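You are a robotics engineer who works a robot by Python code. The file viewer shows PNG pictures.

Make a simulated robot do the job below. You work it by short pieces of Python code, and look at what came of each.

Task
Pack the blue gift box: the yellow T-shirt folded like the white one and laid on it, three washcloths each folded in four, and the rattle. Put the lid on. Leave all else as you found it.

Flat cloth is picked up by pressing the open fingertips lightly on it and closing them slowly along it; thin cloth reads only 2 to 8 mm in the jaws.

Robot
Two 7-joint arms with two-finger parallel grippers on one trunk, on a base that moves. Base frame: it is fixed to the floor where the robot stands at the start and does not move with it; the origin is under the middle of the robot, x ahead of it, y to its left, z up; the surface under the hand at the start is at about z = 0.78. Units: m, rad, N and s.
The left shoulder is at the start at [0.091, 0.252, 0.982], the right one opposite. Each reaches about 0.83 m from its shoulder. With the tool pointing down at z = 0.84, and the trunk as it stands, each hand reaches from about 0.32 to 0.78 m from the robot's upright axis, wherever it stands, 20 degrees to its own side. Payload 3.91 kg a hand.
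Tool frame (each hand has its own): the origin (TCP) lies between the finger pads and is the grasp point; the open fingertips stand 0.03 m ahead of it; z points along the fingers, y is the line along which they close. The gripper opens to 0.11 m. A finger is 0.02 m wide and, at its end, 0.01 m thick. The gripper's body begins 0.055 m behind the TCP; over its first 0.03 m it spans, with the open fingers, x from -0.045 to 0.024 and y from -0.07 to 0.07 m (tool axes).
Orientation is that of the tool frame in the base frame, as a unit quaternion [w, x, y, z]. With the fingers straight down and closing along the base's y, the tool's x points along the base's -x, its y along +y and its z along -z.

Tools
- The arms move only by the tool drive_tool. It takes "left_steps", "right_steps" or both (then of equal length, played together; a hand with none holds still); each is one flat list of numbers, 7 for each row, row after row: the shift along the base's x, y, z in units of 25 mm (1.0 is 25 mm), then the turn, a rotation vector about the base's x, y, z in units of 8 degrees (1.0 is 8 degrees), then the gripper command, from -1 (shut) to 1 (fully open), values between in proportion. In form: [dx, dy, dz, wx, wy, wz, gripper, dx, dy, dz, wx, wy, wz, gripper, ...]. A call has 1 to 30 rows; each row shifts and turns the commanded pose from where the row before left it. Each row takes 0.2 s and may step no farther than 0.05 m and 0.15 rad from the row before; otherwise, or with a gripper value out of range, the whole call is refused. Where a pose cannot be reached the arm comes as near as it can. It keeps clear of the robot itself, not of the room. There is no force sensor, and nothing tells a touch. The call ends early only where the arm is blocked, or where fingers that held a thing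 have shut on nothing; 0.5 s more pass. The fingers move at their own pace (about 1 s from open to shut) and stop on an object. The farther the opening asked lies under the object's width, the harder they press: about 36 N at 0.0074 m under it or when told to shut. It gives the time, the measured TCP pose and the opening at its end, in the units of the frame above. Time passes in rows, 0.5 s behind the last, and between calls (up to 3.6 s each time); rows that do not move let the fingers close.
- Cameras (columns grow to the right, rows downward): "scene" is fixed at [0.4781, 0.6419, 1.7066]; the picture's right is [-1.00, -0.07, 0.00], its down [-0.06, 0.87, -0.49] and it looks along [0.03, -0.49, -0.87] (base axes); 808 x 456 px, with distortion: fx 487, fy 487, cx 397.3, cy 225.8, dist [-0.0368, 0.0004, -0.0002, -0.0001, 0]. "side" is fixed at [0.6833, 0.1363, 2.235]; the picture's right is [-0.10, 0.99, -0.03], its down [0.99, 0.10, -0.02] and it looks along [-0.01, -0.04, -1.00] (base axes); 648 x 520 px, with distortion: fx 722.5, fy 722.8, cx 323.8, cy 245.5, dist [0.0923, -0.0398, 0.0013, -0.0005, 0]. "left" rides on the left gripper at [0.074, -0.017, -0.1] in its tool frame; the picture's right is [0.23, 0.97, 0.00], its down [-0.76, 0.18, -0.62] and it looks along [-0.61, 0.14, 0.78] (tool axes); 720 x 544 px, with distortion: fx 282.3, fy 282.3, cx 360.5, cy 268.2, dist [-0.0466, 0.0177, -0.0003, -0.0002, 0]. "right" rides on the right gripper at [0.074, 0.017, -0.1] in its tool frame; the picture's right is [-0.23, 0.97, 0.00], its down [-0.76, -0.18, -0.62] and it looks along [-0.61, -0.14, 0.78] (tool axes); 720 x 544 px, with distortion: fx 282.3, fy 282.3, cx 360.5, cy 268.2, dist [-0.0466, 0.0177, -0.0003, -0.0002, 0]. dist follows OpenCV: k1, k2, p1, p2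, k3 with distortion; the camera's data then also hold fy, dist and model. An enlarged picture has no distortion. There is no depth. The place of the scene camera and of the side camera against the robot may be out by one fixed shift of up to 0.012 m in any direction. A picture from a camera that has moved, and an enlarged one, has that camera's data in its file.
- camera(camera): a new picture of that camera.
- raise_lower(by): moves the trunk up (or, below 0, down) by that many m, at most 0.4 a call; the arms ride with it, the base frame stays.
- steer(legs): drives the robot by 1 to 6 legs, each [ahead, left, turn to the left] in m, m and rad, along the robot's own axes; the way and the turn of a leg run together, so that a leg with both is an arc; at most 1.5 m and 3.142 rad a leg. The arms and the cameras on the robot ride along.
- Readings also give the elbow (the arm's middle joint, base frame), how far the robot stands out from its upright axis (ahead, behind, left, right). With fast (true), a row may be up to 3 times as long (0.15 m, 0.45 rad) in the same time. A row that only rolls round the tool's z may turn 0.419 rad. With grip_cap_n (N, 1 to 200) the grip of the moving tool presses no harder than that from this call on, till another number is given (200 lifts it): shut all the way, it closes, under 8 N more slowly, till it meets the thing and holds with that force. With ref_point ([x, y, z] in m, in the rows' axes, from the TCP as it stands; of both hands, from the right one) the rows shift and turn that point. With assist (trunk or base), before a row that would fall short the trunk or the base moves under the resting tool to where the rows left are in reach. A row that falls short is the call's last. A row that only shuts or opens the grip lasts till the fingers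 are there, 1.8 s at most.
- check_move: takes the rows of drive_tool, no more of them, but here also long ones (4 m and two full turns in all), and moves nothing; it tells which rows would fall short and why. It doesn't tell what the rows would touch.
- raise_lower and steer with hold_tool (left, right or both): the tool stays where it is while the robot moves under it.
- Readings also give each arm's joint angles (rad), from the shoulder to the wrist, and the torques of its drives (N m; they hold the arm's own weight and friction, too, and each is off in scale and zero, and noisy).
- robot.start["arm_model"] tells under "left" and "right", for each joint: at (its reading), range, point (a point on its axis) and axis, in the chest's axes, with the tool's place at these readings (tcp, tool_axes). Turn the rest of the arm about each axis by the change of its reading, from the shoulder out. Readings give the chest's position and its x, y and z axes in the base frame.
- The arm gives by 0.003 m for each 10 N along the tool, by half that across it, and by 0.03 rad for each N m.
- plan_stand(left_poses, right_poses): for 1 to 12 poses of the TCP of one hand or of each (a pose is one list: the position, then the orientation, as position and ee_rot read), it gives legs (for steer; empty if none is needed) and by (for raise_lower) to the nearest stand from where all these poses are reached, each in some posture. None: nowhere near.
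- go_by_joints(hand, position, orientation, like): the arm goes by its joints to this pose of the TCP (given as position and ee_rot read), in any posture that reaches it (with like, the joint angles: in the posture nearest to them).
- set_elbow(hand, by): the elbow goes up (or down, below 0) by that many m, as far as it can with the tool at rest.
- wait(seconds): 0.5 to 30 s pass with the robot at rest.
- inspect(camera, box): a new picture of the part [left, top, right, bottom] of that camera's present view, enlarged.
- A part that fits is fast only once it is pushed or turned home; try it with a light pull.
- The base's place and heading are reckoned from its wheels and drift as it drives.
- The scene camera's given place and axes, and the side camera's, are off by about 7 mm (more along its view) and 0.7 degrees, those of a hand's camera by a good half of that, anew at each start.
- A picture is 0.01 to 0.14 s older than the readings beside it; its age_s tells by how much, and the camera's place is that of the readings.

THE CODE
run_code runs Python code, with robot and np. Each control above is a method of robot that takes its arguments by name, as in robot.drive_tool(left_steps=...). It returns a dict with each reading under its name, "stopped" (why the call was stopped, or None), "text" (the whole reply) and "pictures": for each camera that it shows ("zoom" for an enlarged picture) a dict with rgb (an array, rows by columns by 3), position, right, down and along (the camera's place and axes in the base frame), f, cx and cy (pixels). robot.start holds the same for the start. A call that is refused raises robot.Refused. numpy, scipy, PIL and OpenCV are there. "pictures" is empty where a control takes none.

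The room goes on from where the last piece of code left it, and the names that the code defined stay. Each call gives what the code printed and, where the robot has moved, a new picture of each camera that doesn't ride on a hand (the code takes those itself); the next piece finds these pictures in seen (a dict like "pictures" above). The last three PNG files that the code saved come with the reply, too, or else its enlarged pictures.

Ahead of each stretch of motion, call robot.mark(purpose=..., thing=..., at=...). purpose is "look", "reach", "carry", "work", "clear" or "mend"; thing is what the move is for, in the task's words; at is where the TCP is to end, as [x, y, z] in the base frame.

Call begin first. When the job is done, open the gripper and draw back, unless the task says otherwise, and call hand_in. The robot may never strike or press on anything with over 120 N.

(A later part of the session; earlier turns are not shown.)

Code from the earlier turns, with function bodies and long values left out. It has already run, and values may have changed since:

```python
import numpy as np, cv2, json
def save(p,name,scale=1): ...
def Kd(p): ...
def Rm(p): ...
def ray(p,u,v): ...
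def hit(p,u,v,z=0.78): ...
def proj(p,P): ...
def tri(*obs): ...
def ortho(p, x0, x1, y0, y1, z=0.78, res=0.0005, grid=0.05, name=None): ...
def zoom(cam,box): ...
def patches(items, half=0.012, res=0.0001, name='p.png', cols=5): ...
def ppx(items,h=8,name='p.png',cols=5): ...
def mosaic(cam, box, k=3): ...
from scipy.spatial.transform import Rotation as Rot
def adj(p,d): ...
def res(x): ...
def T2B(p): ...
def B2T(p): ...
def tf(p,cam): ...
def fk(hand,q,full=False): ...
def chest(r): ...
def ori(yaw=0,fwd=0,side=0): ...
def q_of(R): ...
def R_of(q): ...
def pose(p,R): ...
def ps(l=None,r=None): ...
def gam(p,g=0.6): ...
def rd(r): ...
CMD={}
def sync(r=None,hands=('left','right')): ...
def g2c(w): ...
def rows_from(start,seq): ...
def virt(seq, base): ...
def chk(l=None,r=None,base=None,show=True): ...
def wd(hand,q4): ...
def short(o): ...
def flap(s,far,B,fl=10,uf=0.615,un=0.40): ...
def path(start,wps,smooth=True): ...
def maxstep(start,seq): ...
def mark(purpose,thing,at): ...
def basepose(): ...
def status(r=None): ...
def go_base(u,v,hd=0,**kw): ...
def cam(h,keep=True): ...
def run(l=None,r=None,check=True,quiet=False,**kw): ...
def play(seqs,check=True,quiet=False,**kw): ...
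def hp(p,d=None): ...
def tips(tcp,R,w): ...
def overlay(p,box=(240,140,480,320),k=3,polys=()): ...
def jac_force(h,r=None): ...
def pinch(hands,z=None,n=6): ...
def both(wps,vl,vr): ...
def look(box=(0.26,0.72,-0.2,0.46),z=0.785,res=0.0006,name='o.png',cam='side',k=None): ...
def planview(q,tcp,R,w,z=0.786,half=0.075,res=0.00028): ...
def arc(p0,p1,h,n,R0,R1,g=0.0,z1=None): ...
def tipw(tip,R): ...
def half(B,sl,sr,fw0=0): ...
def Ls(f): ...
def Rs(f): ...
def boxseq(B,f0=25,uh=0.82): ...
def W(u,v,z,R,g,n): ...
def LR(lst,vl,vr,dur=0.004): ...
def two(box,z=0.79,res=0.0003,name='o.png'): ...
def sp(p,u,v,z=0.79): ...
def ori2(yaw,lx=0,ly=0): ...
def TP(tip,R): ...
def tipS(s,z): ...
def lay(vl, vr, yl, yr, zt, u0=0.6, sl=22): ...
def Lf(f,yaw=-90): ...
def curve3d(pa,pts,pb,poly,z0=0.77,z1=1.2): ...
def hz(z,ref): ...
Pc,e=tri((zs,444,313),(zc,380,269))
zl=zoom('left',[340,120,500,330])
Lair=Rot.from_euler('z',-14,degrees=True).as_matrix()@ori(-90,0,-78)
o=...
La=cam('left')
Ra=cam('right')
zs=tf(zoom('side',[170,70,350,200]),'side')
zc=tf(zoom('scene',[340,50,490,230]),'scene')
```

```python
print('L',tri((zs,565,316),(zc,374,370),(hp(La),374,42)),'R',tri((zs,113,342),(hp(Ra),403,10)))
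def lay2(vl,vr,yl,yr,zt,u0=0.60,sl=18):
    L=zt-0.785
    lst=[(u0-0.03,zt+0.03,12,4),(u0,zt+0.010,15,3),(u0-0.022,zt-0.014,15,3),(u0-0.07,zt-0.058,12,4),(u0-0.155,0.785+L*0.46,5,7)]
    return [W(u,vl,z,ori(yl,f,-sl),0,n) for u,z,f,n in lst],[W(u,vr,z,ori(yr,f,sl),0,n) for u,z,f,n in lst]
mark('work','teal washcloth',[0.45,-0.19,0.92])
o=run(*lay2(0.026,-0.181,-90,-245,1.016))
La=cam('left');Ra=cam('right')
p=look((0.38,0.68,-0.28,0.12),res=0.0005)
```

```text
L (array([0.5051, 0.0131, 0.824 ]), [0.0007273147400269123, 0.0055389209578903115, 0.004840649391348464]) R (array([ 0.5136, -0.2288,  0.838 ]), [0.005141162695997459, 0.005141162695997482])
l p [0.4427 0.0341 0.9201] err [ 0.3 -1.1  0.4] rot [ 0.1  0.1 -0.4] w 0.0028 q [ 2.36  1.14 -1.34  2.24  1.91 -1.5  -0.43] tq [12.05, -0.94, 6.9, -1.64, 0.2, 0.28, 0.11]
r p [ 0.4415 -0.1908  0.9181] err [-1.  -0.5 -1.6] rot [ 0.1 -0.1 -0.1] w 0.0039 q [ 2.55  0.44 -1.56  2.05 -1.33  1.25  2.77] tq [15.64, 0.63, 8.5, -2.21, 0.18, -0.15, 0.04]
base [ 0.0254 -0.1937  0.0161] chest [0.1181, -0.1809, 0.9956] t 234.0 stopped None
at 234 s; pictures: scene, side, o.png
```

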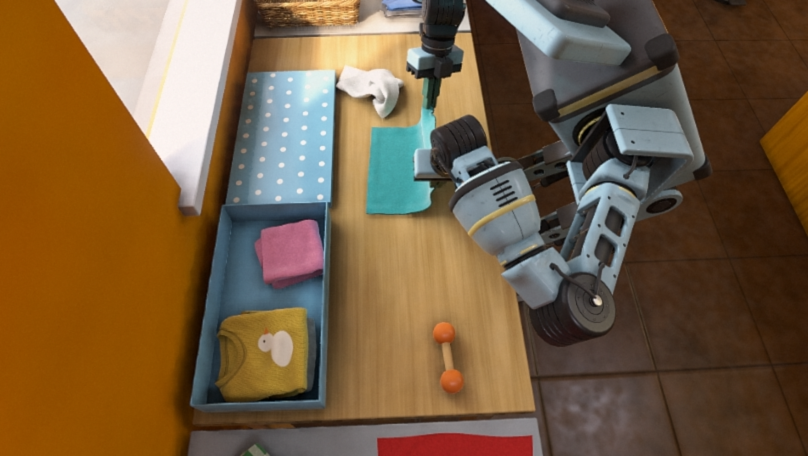

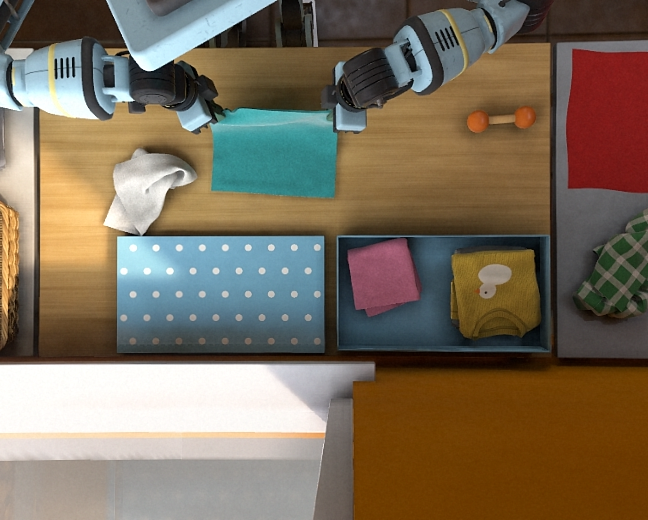

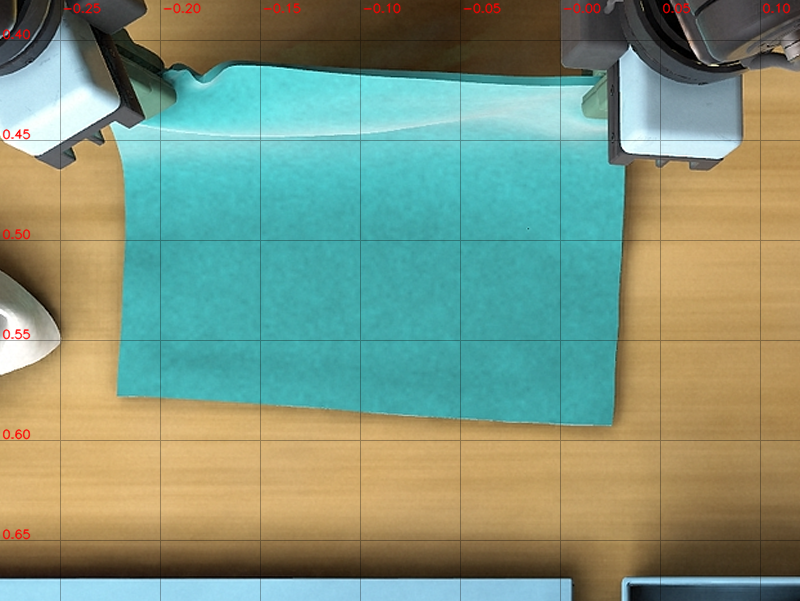

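```python
mark('work','teal washcloth',[0.545,-0.195,0.828])
o=run([W(0.49,0.024,0.879,ori(-90,3,-15),0,3),W(0.545,0.020,0.84,ori(-90,0,-12),0,4),W(0.571,0.017,0.798,ori(-90,-5,-10),0,5)],
      [W(0.478,-0.183,0.876,ori(-250,3,15),0,3),W(0.522,-0.187,0.838,ori(-258,0,12),0,4),W(0.544,-0.189,0.799,ori(-265,-3,10),0,5)])
La=cam('left');Ra=cam('right')
save(np.hstack([La['rgb'],Ra['rgb']]),'h.png')
p=look((0.38,0.68,-0.28,0.12),res=0.0005)
```

```text
l p [0.5741 0.0214 0.8281] err [ 0.5 -0.8  0.7] rot [ 0.3 -0.  -0.3] w 0.0028 q [ 2.22  0.78 -1.49  1.66  1.76 -1.58 -0.68] tq [16.66, 0.86, 7.44, -0.14, 0.08, -0.02, 0.07]
r p [ 0.5449 -0.1938  0.8272] err [-0.6  0.4 -1.3] rot [ 0.1 -0.2  0.3] w 0.0039 q [ 2.38  0.29 -1.7   1.59 -1.3   1.33  2.74] tq [18.83, 1.22, 8.57, -0.76, 0.19, 0.04, 0.15]
base [ 0.0254 -0.1937  0.0161] chest [0.118, -0.1809, 0.9954] t 237.6 stopped None
at 238 s; pictures: scene, side, h.png, o.png
```

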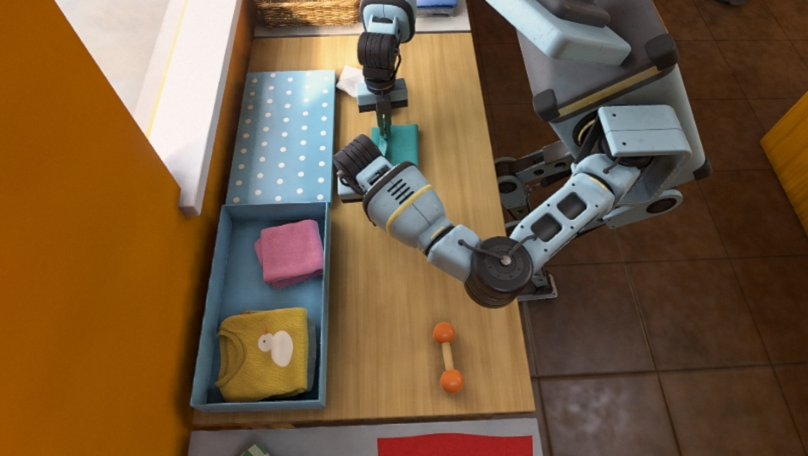

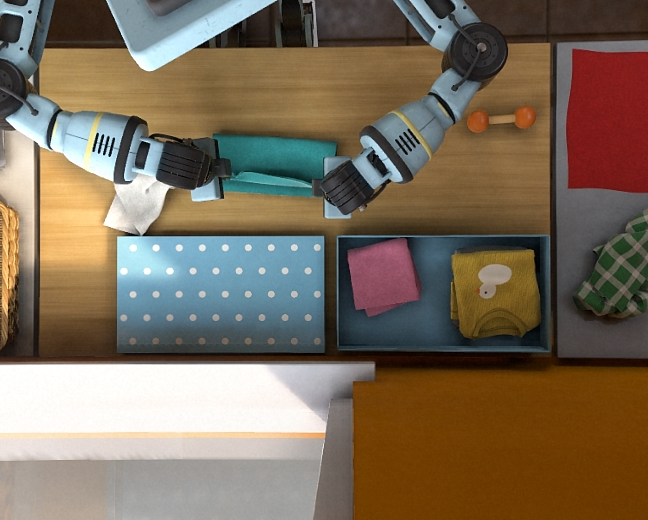

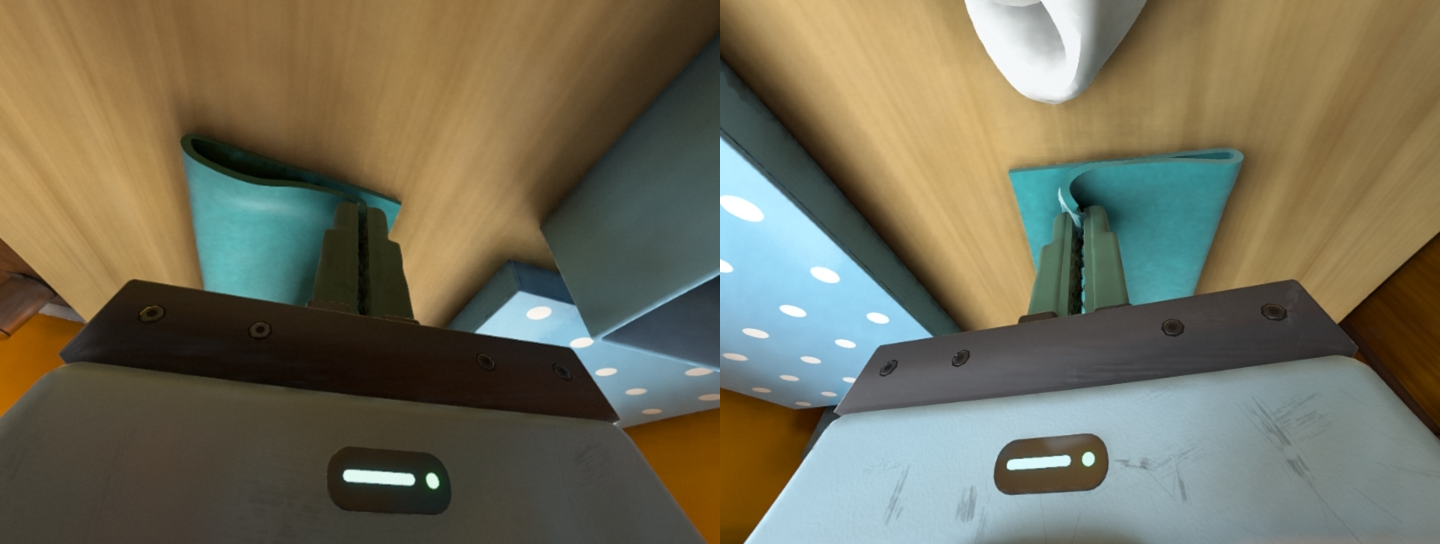

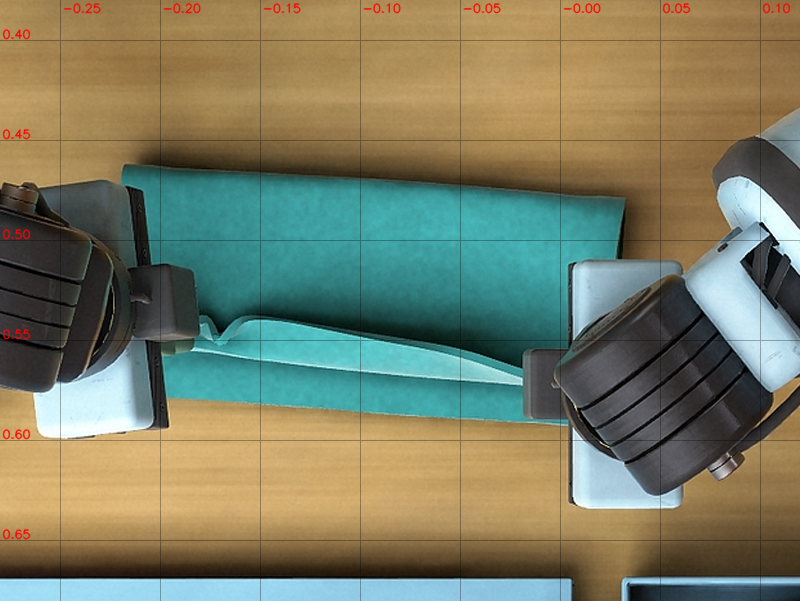

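```python
status()
two((0.40,0.70,-0.50,0.12),0.79,0.0008,'a.png')
```

```text
l p [0.5741 0.0214 0.8281] err [ 0.5 -0.8  0.7] rot [ 0.3 -0.  -0.3] w 0.0028 q [ 2.22  0.78 -1.49  1.66  1.76 -1.58 -0.68] tq [16.66, 0.86, 7.44, -0.14, 0.08, -0.02, 0.07]
r p [ 0.5449 -0.1938  0.8272] err [-0.6  0.4 -1.3] rot [ 0.1 -0.2  0.3] w 0.0039 q [ 2.38  0.29 -1.7   1.59 -1.3   1.33  2.74] tq [18.83, 1.22, 8.57, -0.76, 0.19, 0.04, 0.15]
base [ 0.0254 -0.1937  0.0161] chest [0.118, -0.1809, 0.9954] t 237.6 stopped None
at 238 s; pictures: a.png
```

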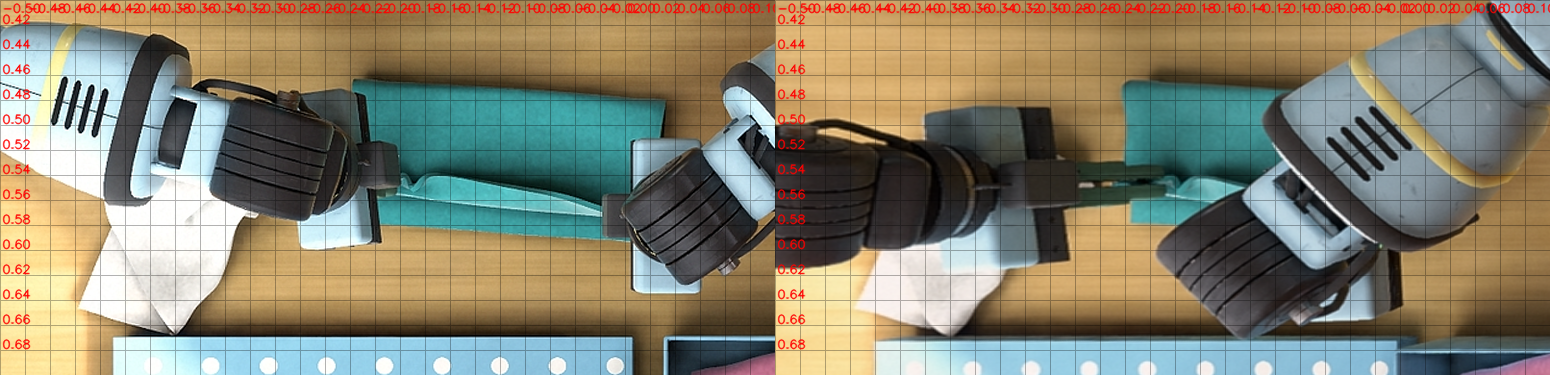

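```python
from PIL import Image
pl=cam('left'); pr=cam('right')
im=np.hstack([pl['rgb'],pr['rgb']])
Image.fromarray(im).save('b.png')
print(CMD)
```

```text
{'left': (array([0.5736, 0.0222, 0.8274]), array([[-0.0076,  0.9962, -0.0867],
       [ 0.9848, -0.0076, -0.1734],
       [-0.1734, -0.0867, -0.981 ]]), 0.0), 'right': (array([ 0.5456, -0.1942,  0.8285]), array([[ 0.0825, -0.9952, -0.0521],
       [-0.9807, -0.0904,  0.1736],
       [-0.1774,  0.0367, -0.9834]]), 0.0)}
at 238 s; pictures: b.png
```

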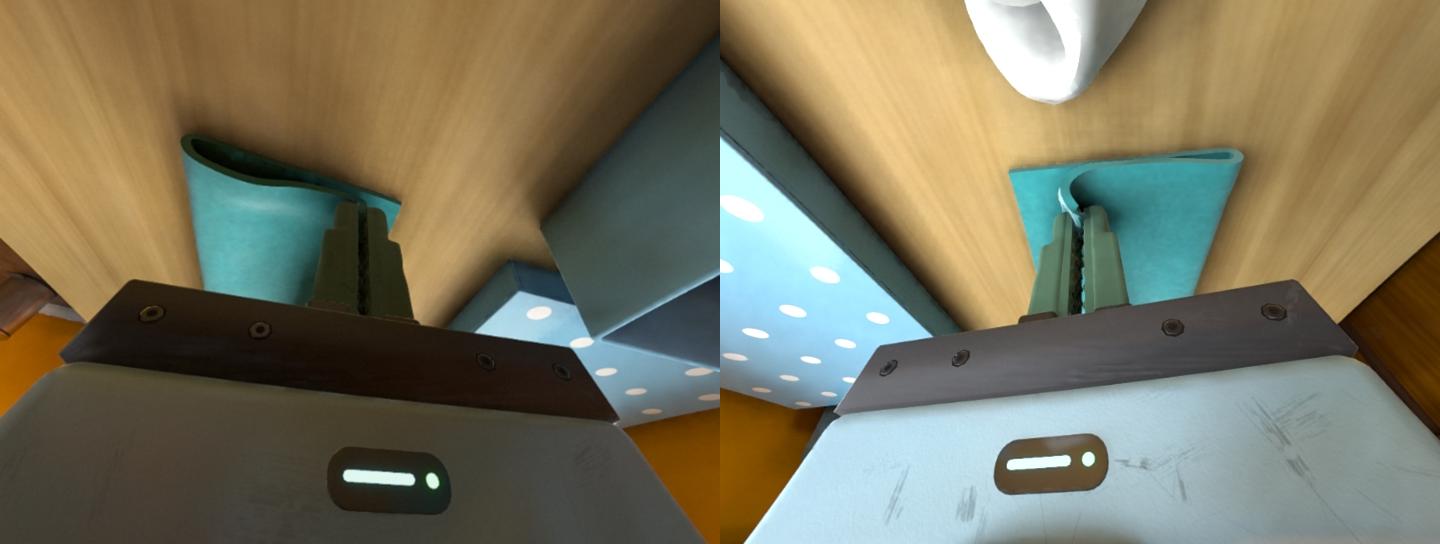

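```python
mark('clear','teal washcloth',[0.61,0.02,0.88])
L=[W(0.575,0.017,0.797,ori(-90,-5,-10),0.012,2),W(0.590,0.017,0.796,ori(-90,-3,-10),0.024,3),W(0.606,0.017,0.797,ori(-90,0,-10),0.028,3),W(0.612,0.022,0.83,ori(-90,3,-10),0.03,3),W(0.59,0.06,0.88,ori(-75,5,-10),0.035,4)]
R=[W(0.552,-0.189,0.797,ori(-265,-3,10),0.012,2),W(0.573,-0.190,0.795,ori(-265,-2,10),0.024,3),W(0.596,-0.191,0.796,ori(-265,0,10),0.028,3),W(0.604,-0.195,0.83,ori(-262,3,10),0.03,3),W(0.59,-0.27,0.89,ori(-235,5,10),0.035,4)]
print(short(chk(L,R,show=False)) if 'short' in globals() else '')
```

```text
OK
at 238 s; pictures: scene, side
```

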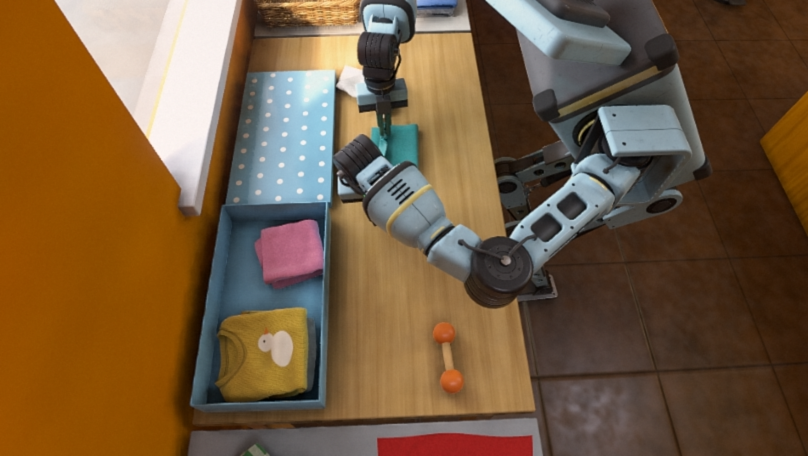

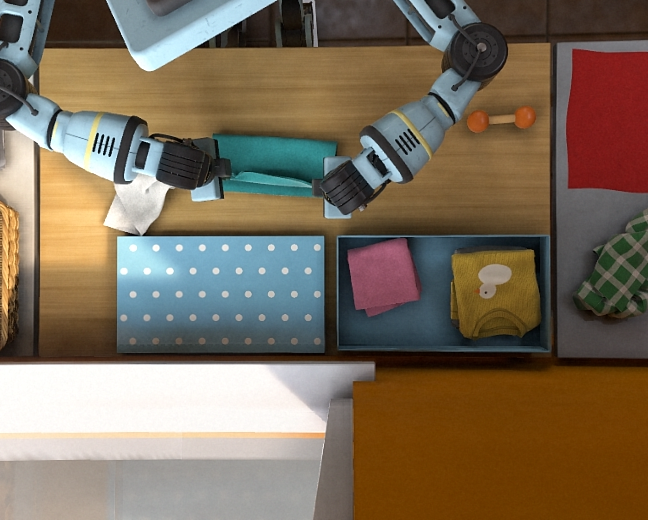

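```python
run(L,R)
two((0.40,0.70,-0.50,0.12),0.79,0.0008,'a.png')
pl=cam('left'); pr=cam('right')
Image.fromarray(np.hstack([pl['rgb'],pr['rgb']])).save('b.png')
```

```text
l p [0.5881 0.0646 0.9099] err [ 0.7 -0.6  0.5] rot [-0.1  0.  -0. ] w 0.0342 q [ 2.38  0.88 -1.46  1.68  1.76 -1.61 -0.48] tq [16.34, -1.92, 7.72, -0.73, 0.14, 0.21, 0.06]
r p [ 0.5867 -0.2747  0.9182] err [-0.7  0.5 -1.2] rot [ 0.2 -0.1  0.2] w 0.0353 q [ 2.51  0.48 -1.62  1.59 -1.3   1.45  2.08] tq [18.39, -0.81, 8.51, -1.65, 0.15, -0.07, 0.08]
base [ 0.0254 -0.1937  0.0161] chest [0.1187, -0.1808, 0.9938] t 241.2 stopped None
at 241 s; pictures: scene, side, a.png, b.png
```

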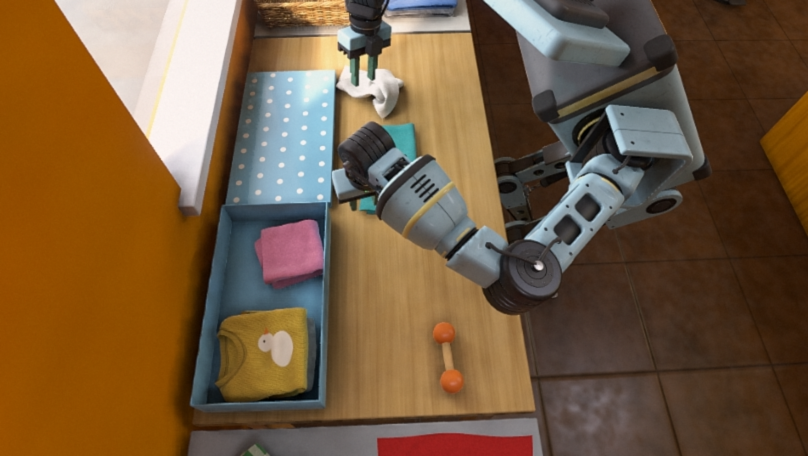

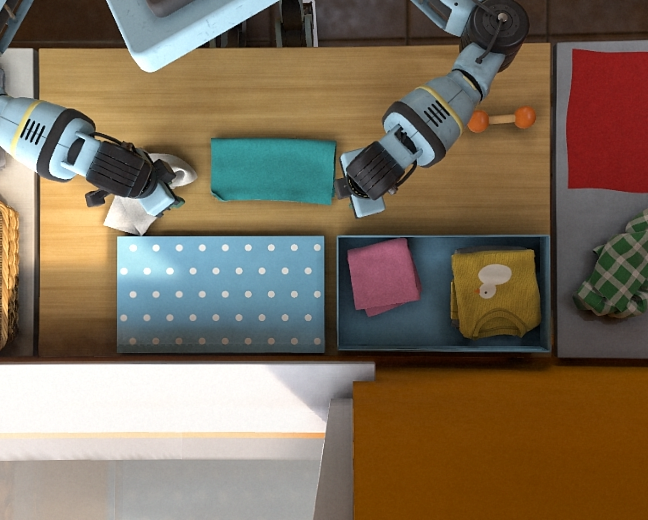

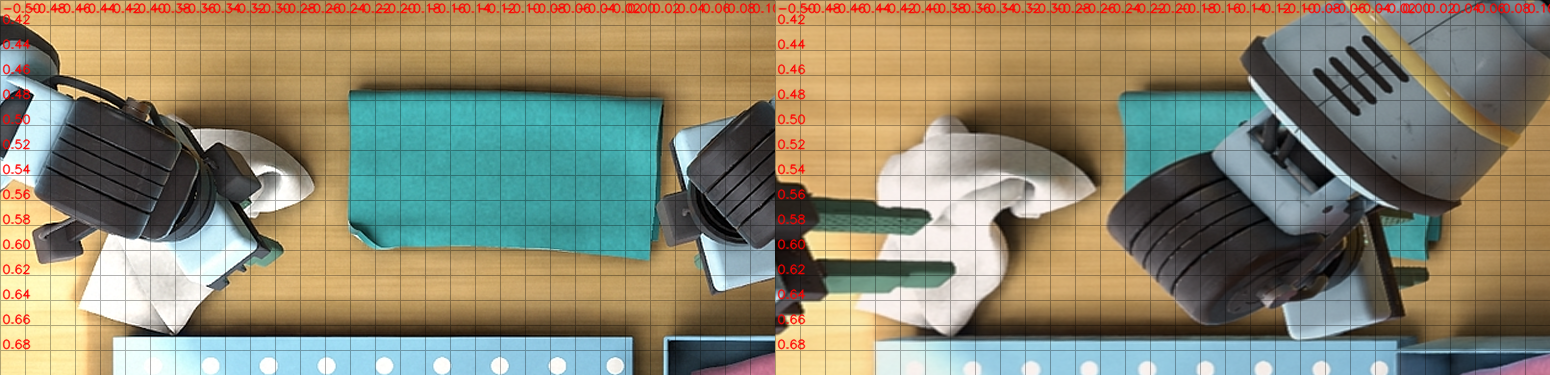

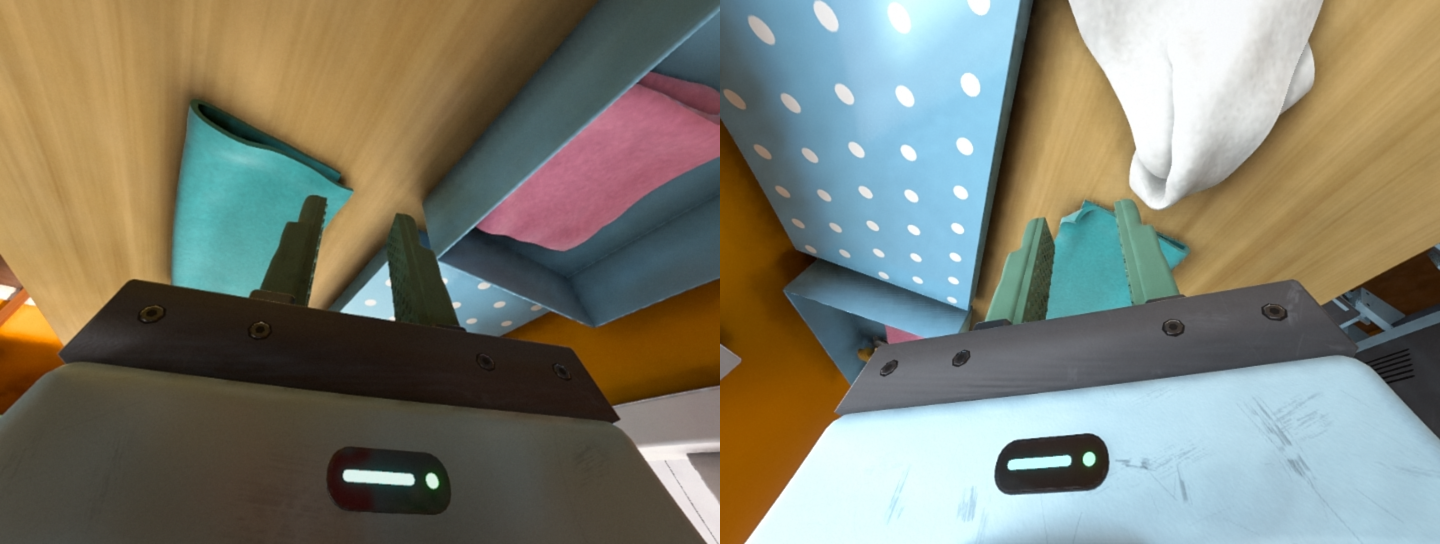

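```python
look((0.45,0.63,-0.26,0.06),0.787,0.0003,'a.png')
z=zoom('right',[300,170,480,290])
save(z['rgb'],'b.png') if True else None
```

```text
at 241 s; pictures: a.png, b.png
```

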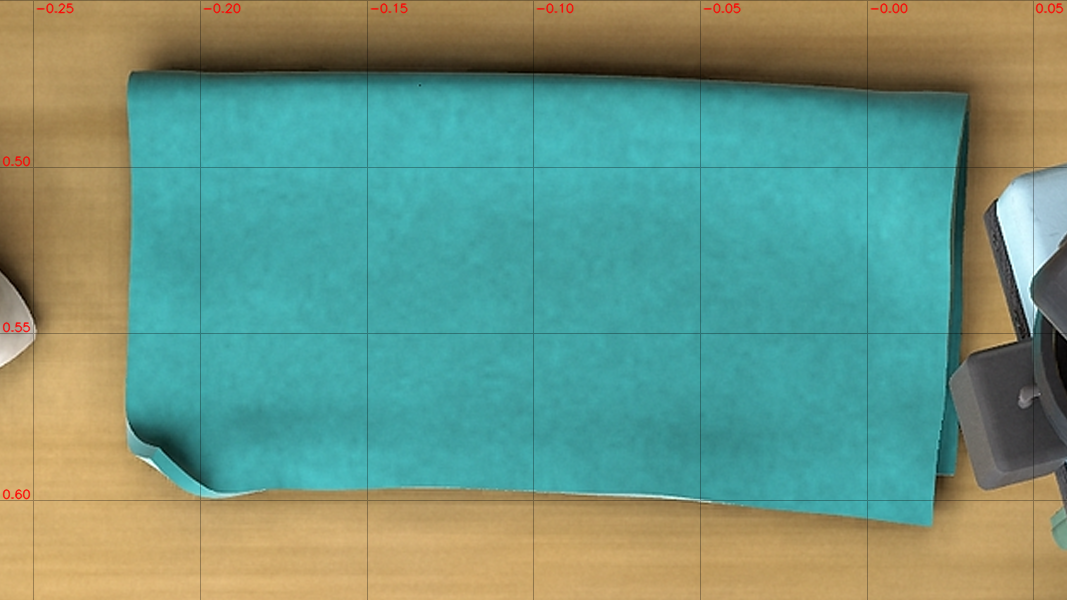

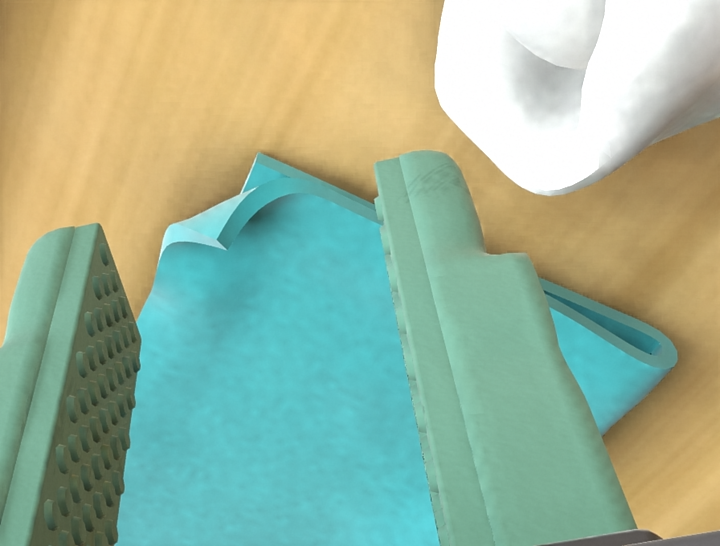

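```python
Rp=ori(0,0,4)
L=[W(0.57,-0.06,0.86,ori(-35,3,-4),0.035,7),W(0.560,-0.145,0.812,ori(-5,0,3),0.035,6),W(0.566,-0.164,0.795,Rp,0.035,2),W(0.604,-0.207,0.794,Rp,0.035,5),W(0.600,-0.213,0.808,Rp,0.035,2),W(0.535,-0.2085,0.806,Rp,0.035,4)]
R=[W(0.60,-0.43,0.90,ori(-185,8,5),0.035,9),W(0.60,-0.46,0.90,ori(-152,8,0),0.035,6),W(0.60,-0.46,0.90,ori(-152,8,0),0.035,11)]
print(short(chk(L,R,show=False)))
# reach into the box from this stand?
for b in [None,(0.05,-0.1,0),(0.05,0.0,0)]:
    for f in (10,20,30):
        T=[W(0.55,0.0,0.96,ori(0,10,0),0,10),W(0.76,0.06,0.93,ori(0,f,0),0,8),W(0.76,0.16,0.81,ori(0,f,0),0,8)]
        print(b,f,short(chk(T,None,base=b,show=False)))
```

```text
Traceback (most recent call last):
  File "code98", line 4, in <module>
    print(short(chk(L,R,show=False)))
                ~~~^^^^^^^^^^^^^^^^
  File "code10", line 34, in chk
    o=robot.check_move(**kw)
Refused: give rows for one hand, or as many for the one as for the other
at 241 s; pictures: none, as the robot has not moved
```

```python
print(len(path(CMD['left'],L)),len(path(CMD['right'],R)))
```

```text
26 26
at 241 s; pictures: none, as the robot has not moved
```

```python
print(short(chk(L,None,show=False)),short(chk(None,R,show=False)))
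for b in [None,(0.05,-0.1,0),(0.05,0.0,0)]:
    for f in (10,20,30):
        T=[W(0.55,0.0,0.96,ori(0,10,0),0,10),W(0.76,0.06,0.93,ori(0,f,0),0,8),W(0.76,0.16,0.81,ori(0,f,0),0,8)]
        print(b,f,short(chk(T,None,base=b,show=False)))
```

```text
l:row 4, 5, 6 (row 4: the arm would meet the other arm; short by 0.029 m and 0.0 rad OK
None 10 OK
None 20 OK
None 30 OK
(0.05, -0.1, 0) 10 OK
(0.05, -0.1, 0) 20 OK
(0.05, -0.1, 0) 30 OK
(0.05, 0.0, 0) 10 OK
(0.05, 0.0, 0) 20 OK
(0.05, 0.0, 0) 30 OK
at 241 s; pictures: scene, side
```

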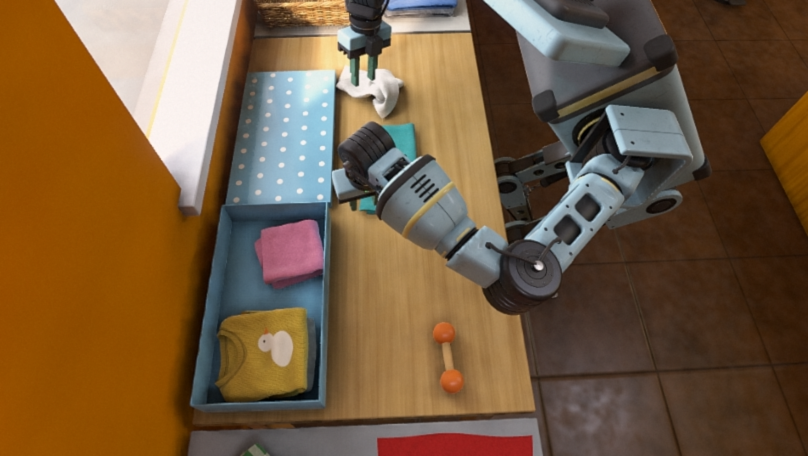

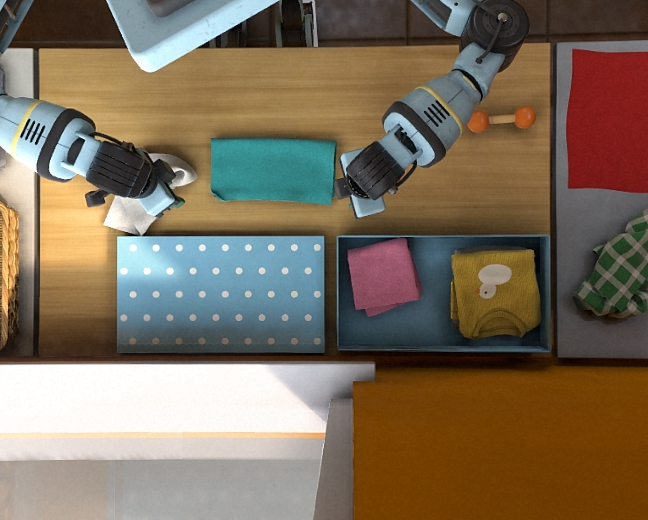

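```python
mark('work','teal washcloth',[0.535,-0.2085,0.836])
run(L,R)
two((0.40,0.70,-0.50,0.12),0.79,0.0008,'a.png')
pl=cam('left'); pr=cam('right')
Image.fromarray(np.hstack([pl['rgb'],pr['rgb']])).save('b.png')
```

```text
l p [ 0.5358 -0.2103  0.8364] err [0.8 0.3 0.5] rot [ 0.1 -0.1 -0.3] w 0.0342 q [ 2.37  0.12 -1.65  1.5   1.72 -1.6   1.36] tq [18.28, 0.25, 7.81, -1.24, 0.16, -0.05, 0.04]
r p [ 0.5952 -0.4603  0.9287] err [-0.6 -0.3 -1. ] rot [0.2 0.1 0.1] w 0.0353 q [ 2.51  0.83 -1.59  1.67 -1.45  1.66  0.35] tq [17.33, -2.86, 8.79, -1.06, -0.04, -0.14, 0.06]
base [ 0.0254 -0.1937  0.0161] chest [0.1182, -0.181, 0.995] t 246.9 stopped None
at 247 s; pictures: scene, side, a.png, b.png
```

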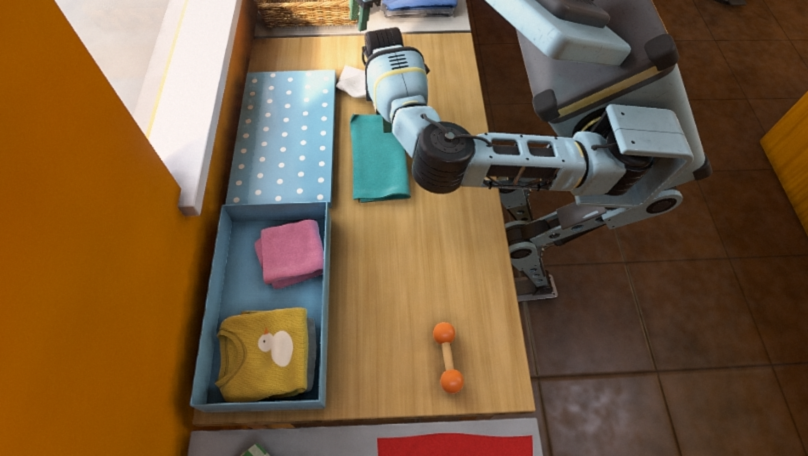

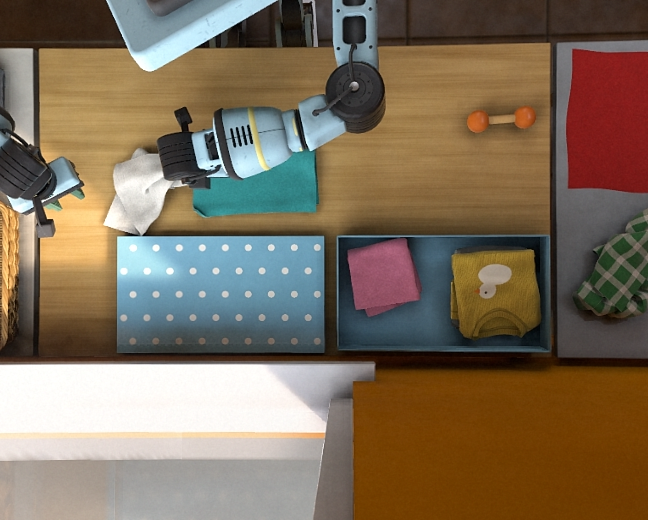

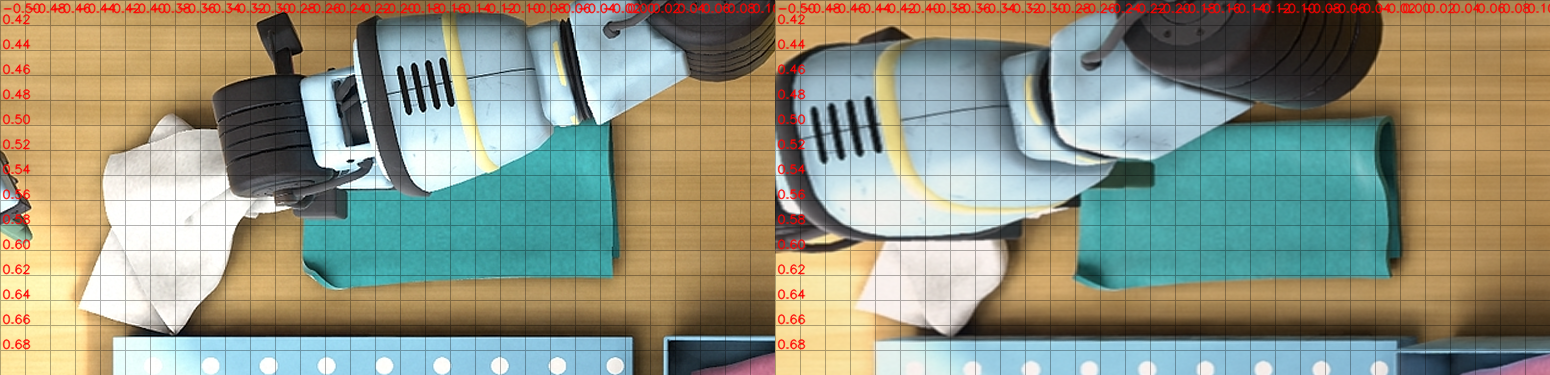

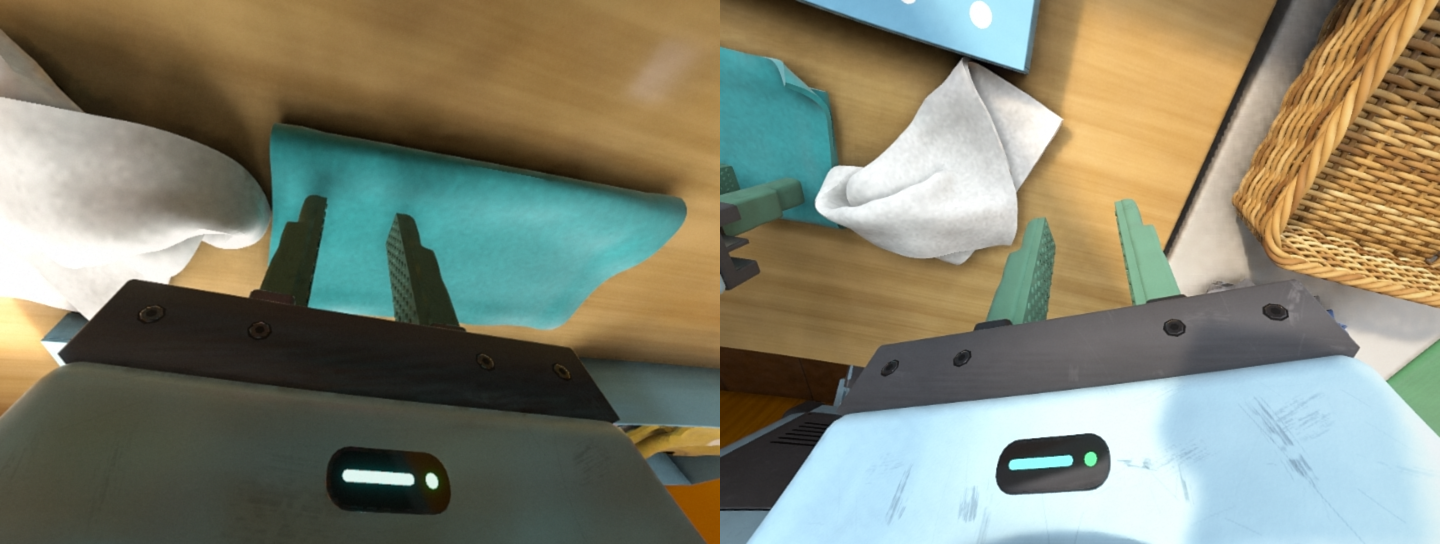

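```python
z=zoom('right',[0,30,180,260]); save(z['rgb'],'a.png')
z2=zoom('left',[200,100,440,330]); save(z2['rgb'],'b.png')
two((0.48,0.66,-0.32,-0.14),0.787,0.0003,'c.png')
```

```text
at 247 s; pictures: a.png, b.png, c.png
```

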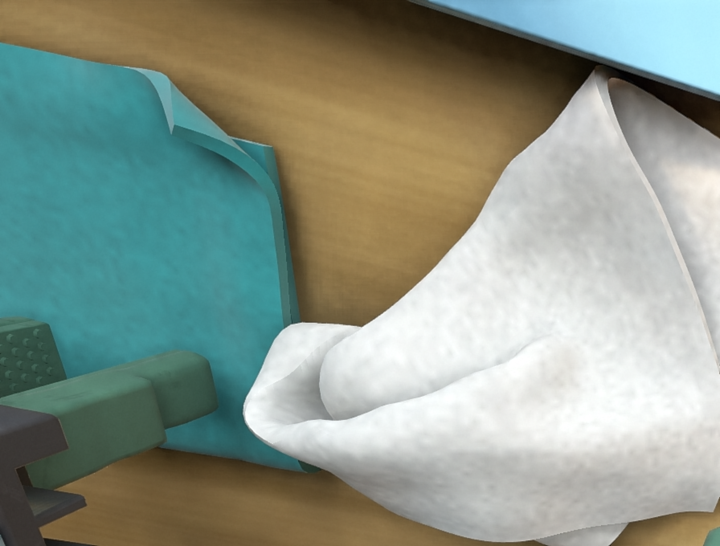

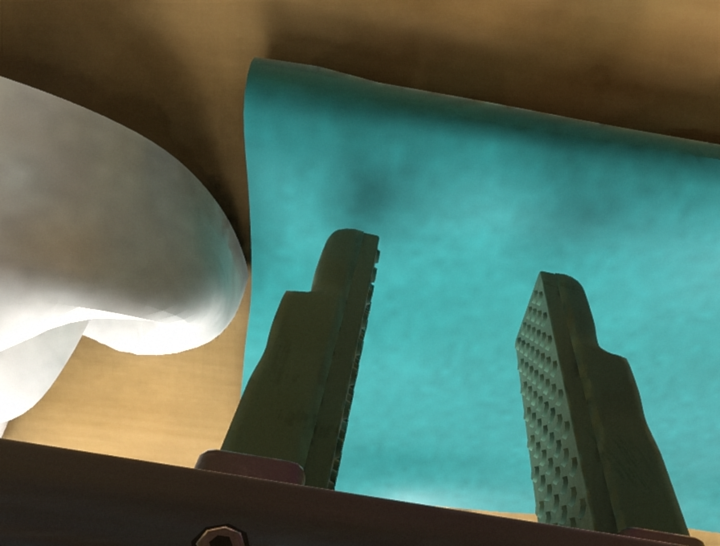

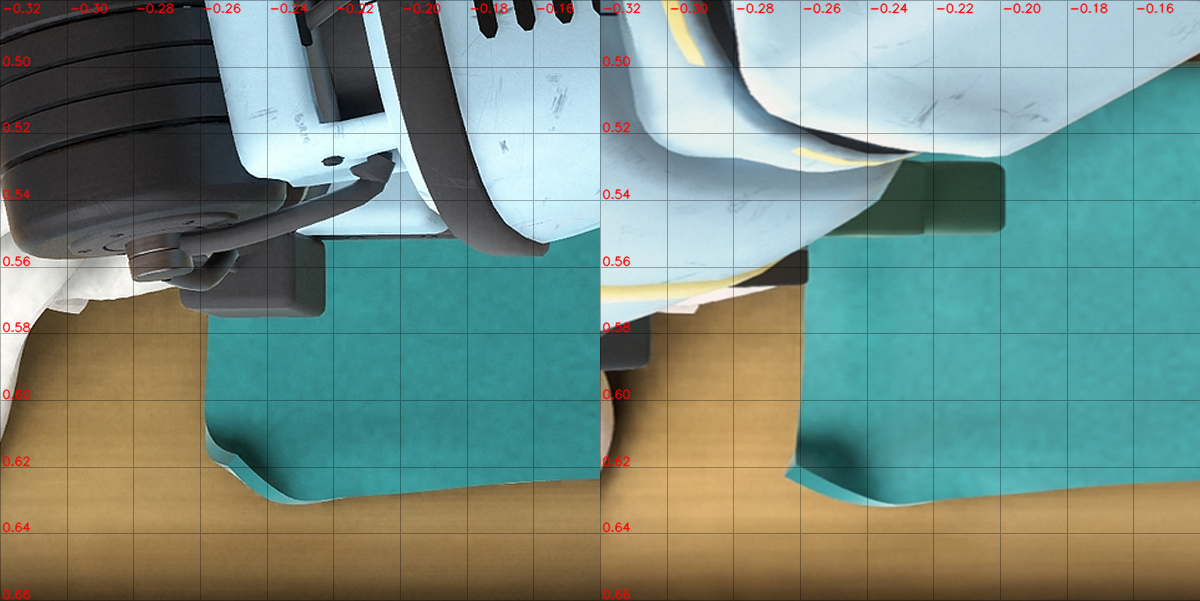

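```python
mark('reach','teal washcloth',[0.586,-0.2465,0.8135])
L=[W(0.575,-0.225,0.808,Rp,0.035,3),W(0.586,-0.246,0.802,Rp,0.035,3),W(0.586,-0.2465,0.7835,Rp,0.035,4)]
run(L)
pl=cam('left'); planview(hp(pl),CMD['left'][0],CMD['left'][1],0.035,z=0.787)
z2=zoom('left',[200,100,480,330]); save(z2['rgb'],'b.png')
z=zoom('right',[0,30,180,260]); save(z['rgb'],'a.png')
```

```text
l p [ 0.5864 -0.2493  0.8171] err [ 0.4 -0.7  3.7] rot [ 0.3 -0.3 -0.4] w 0.0342 q [ 2.33 -0.06 -1.68  1.14  1.69 -1.58  1.18] tq [16.62, 0.0, 4.66, -0.68, 0.3, 0.34, 0.07]
r p [ 0.5945 -0.4603  0.929 ] err [-1.3 -0.3 -0.7] rot [0.2 0.1 0.1] w 0.0353 q [ 2.51  0.83 -1.59  1.67 -1.45  1.65  0.35] tq [16.55, -1.91, 8.21, -0.89, -0.11, -0.25, 0.07]
base [ 0.0253 -0.1937  0.0161] chest [0.1176, -0.1808, 0.9955] t 249.3 stopped None
at 249 s; pictures: scene, side, b.png, a.png
```

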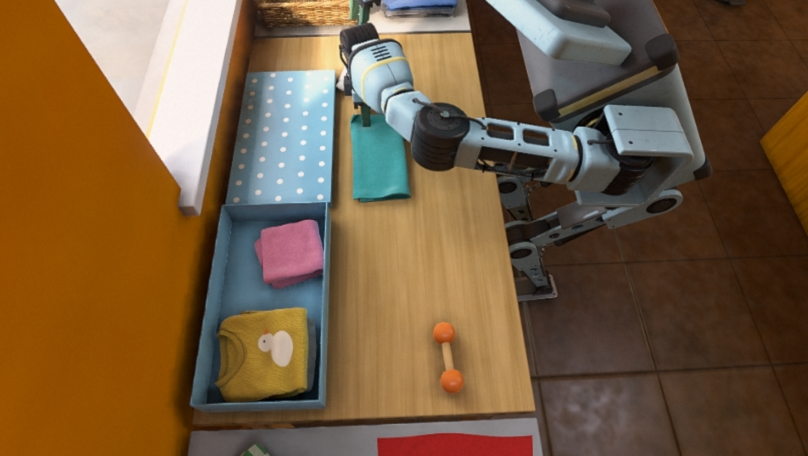

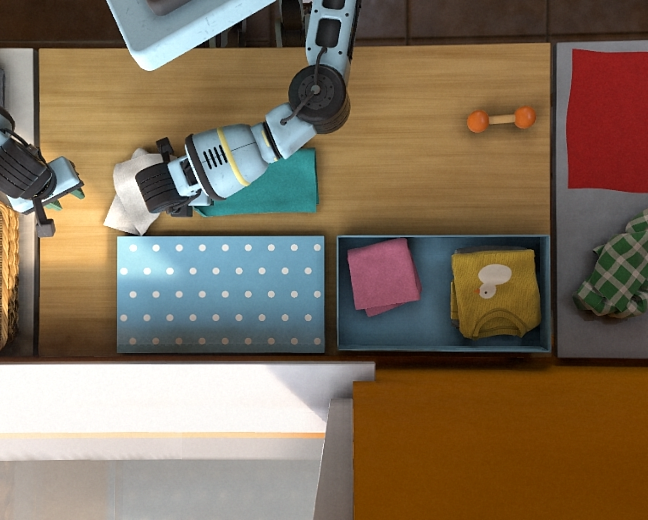

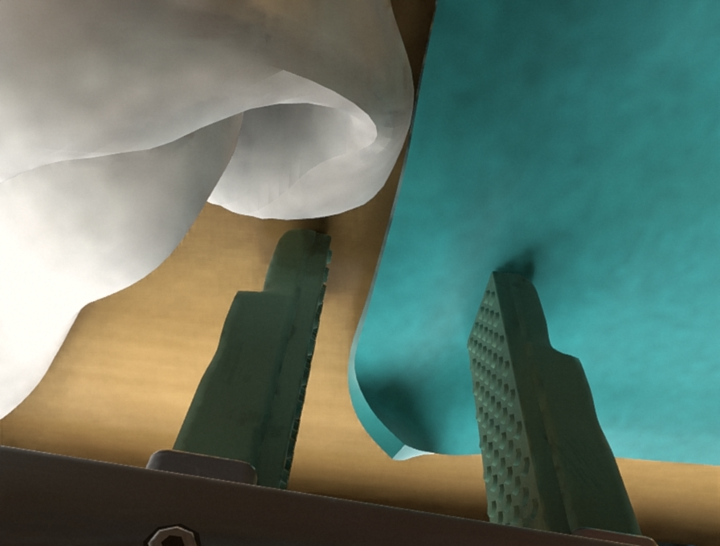

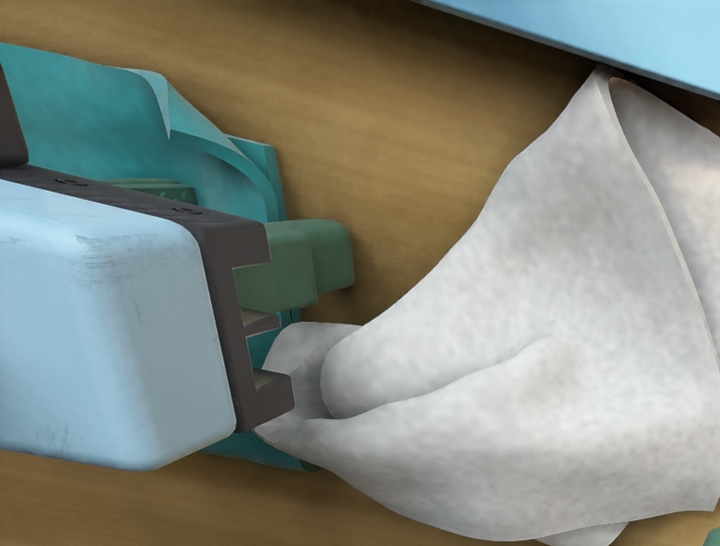

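```python
L=[W(0.586,-0.2455,0.794,Rp,0.036,2),W(0.586,-0.2385,0.794,Rp,0.037,1),W(0.586,-0.238,0.783,Rp,0.037,3)]
run(L)
z2=zoom('left',[200,100,480,330]); a=z2['rgb']
pinch(['left'])
z2=zoom('left',[200,100,480,330]); save(np.hstack([a,z2['rgb']]),'b.png')
z=zoom('right',[0,30,180,260]); save(z['rgb'],'a.png')
```

```text
l p [ 0.5866 -0.2405  0.8171] err [ 0.6 -0.4  4.2] rot [ 0.  -0.3 -0.4] w 0.0372 q [ 2.32 -0.03 -1.67  1.17  1.68 -1.58  1.19] tq [16.13, -0.09, 4.64, -0.86, 0.01, 0.36, 0.09]
r p [ 0.5947 -0.4603  0.9288] err [-1.1 -0.3 -0.9] rot [0.2 0.1 0.1] w 0.0353 q [ 2.51  0.83 -1.59  1.67 -1.45  1.65  0.35] tq [17.02, -2.26, 8.82, -0.9, 0.02, -0.15, 0.1]
base [ 0.0253 -0.1937  0.0161] chest [0.1178, -0.1808, 0.9954] t 250.8 stopped None
l p [ 0.5872 -0.2392  0.8189] err [1.2 0.9 6. ] rot [ 0.4 -0.1 -0. ] w 0.0062 q [ 2.32 -0.03 -1.67  1.17  1.68 -1.6   1.19] tq [15.01, -1.16, 4.65, 0.39, 0.58, 0.74, 0.11]
r p [ 0.5947 -0.4602  0.9288] err [-1.2 -0.2 -0.9] rot [0.2 0.1 0.1] w 0.0353 q [ 2.51  0.83 -1.59  1.67 -1.45  1.65  0.35] tq [17.43, -2.37, 8.77, -1.02, -0.01, -0.14, 0.1]
base [ 0.0254 -0.1938  0.0161] chest [0.1177, -0.1806, 0.9954] t 254.2 stopped None
at 254 s; pictures: scene, side, b.png, a.png
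```

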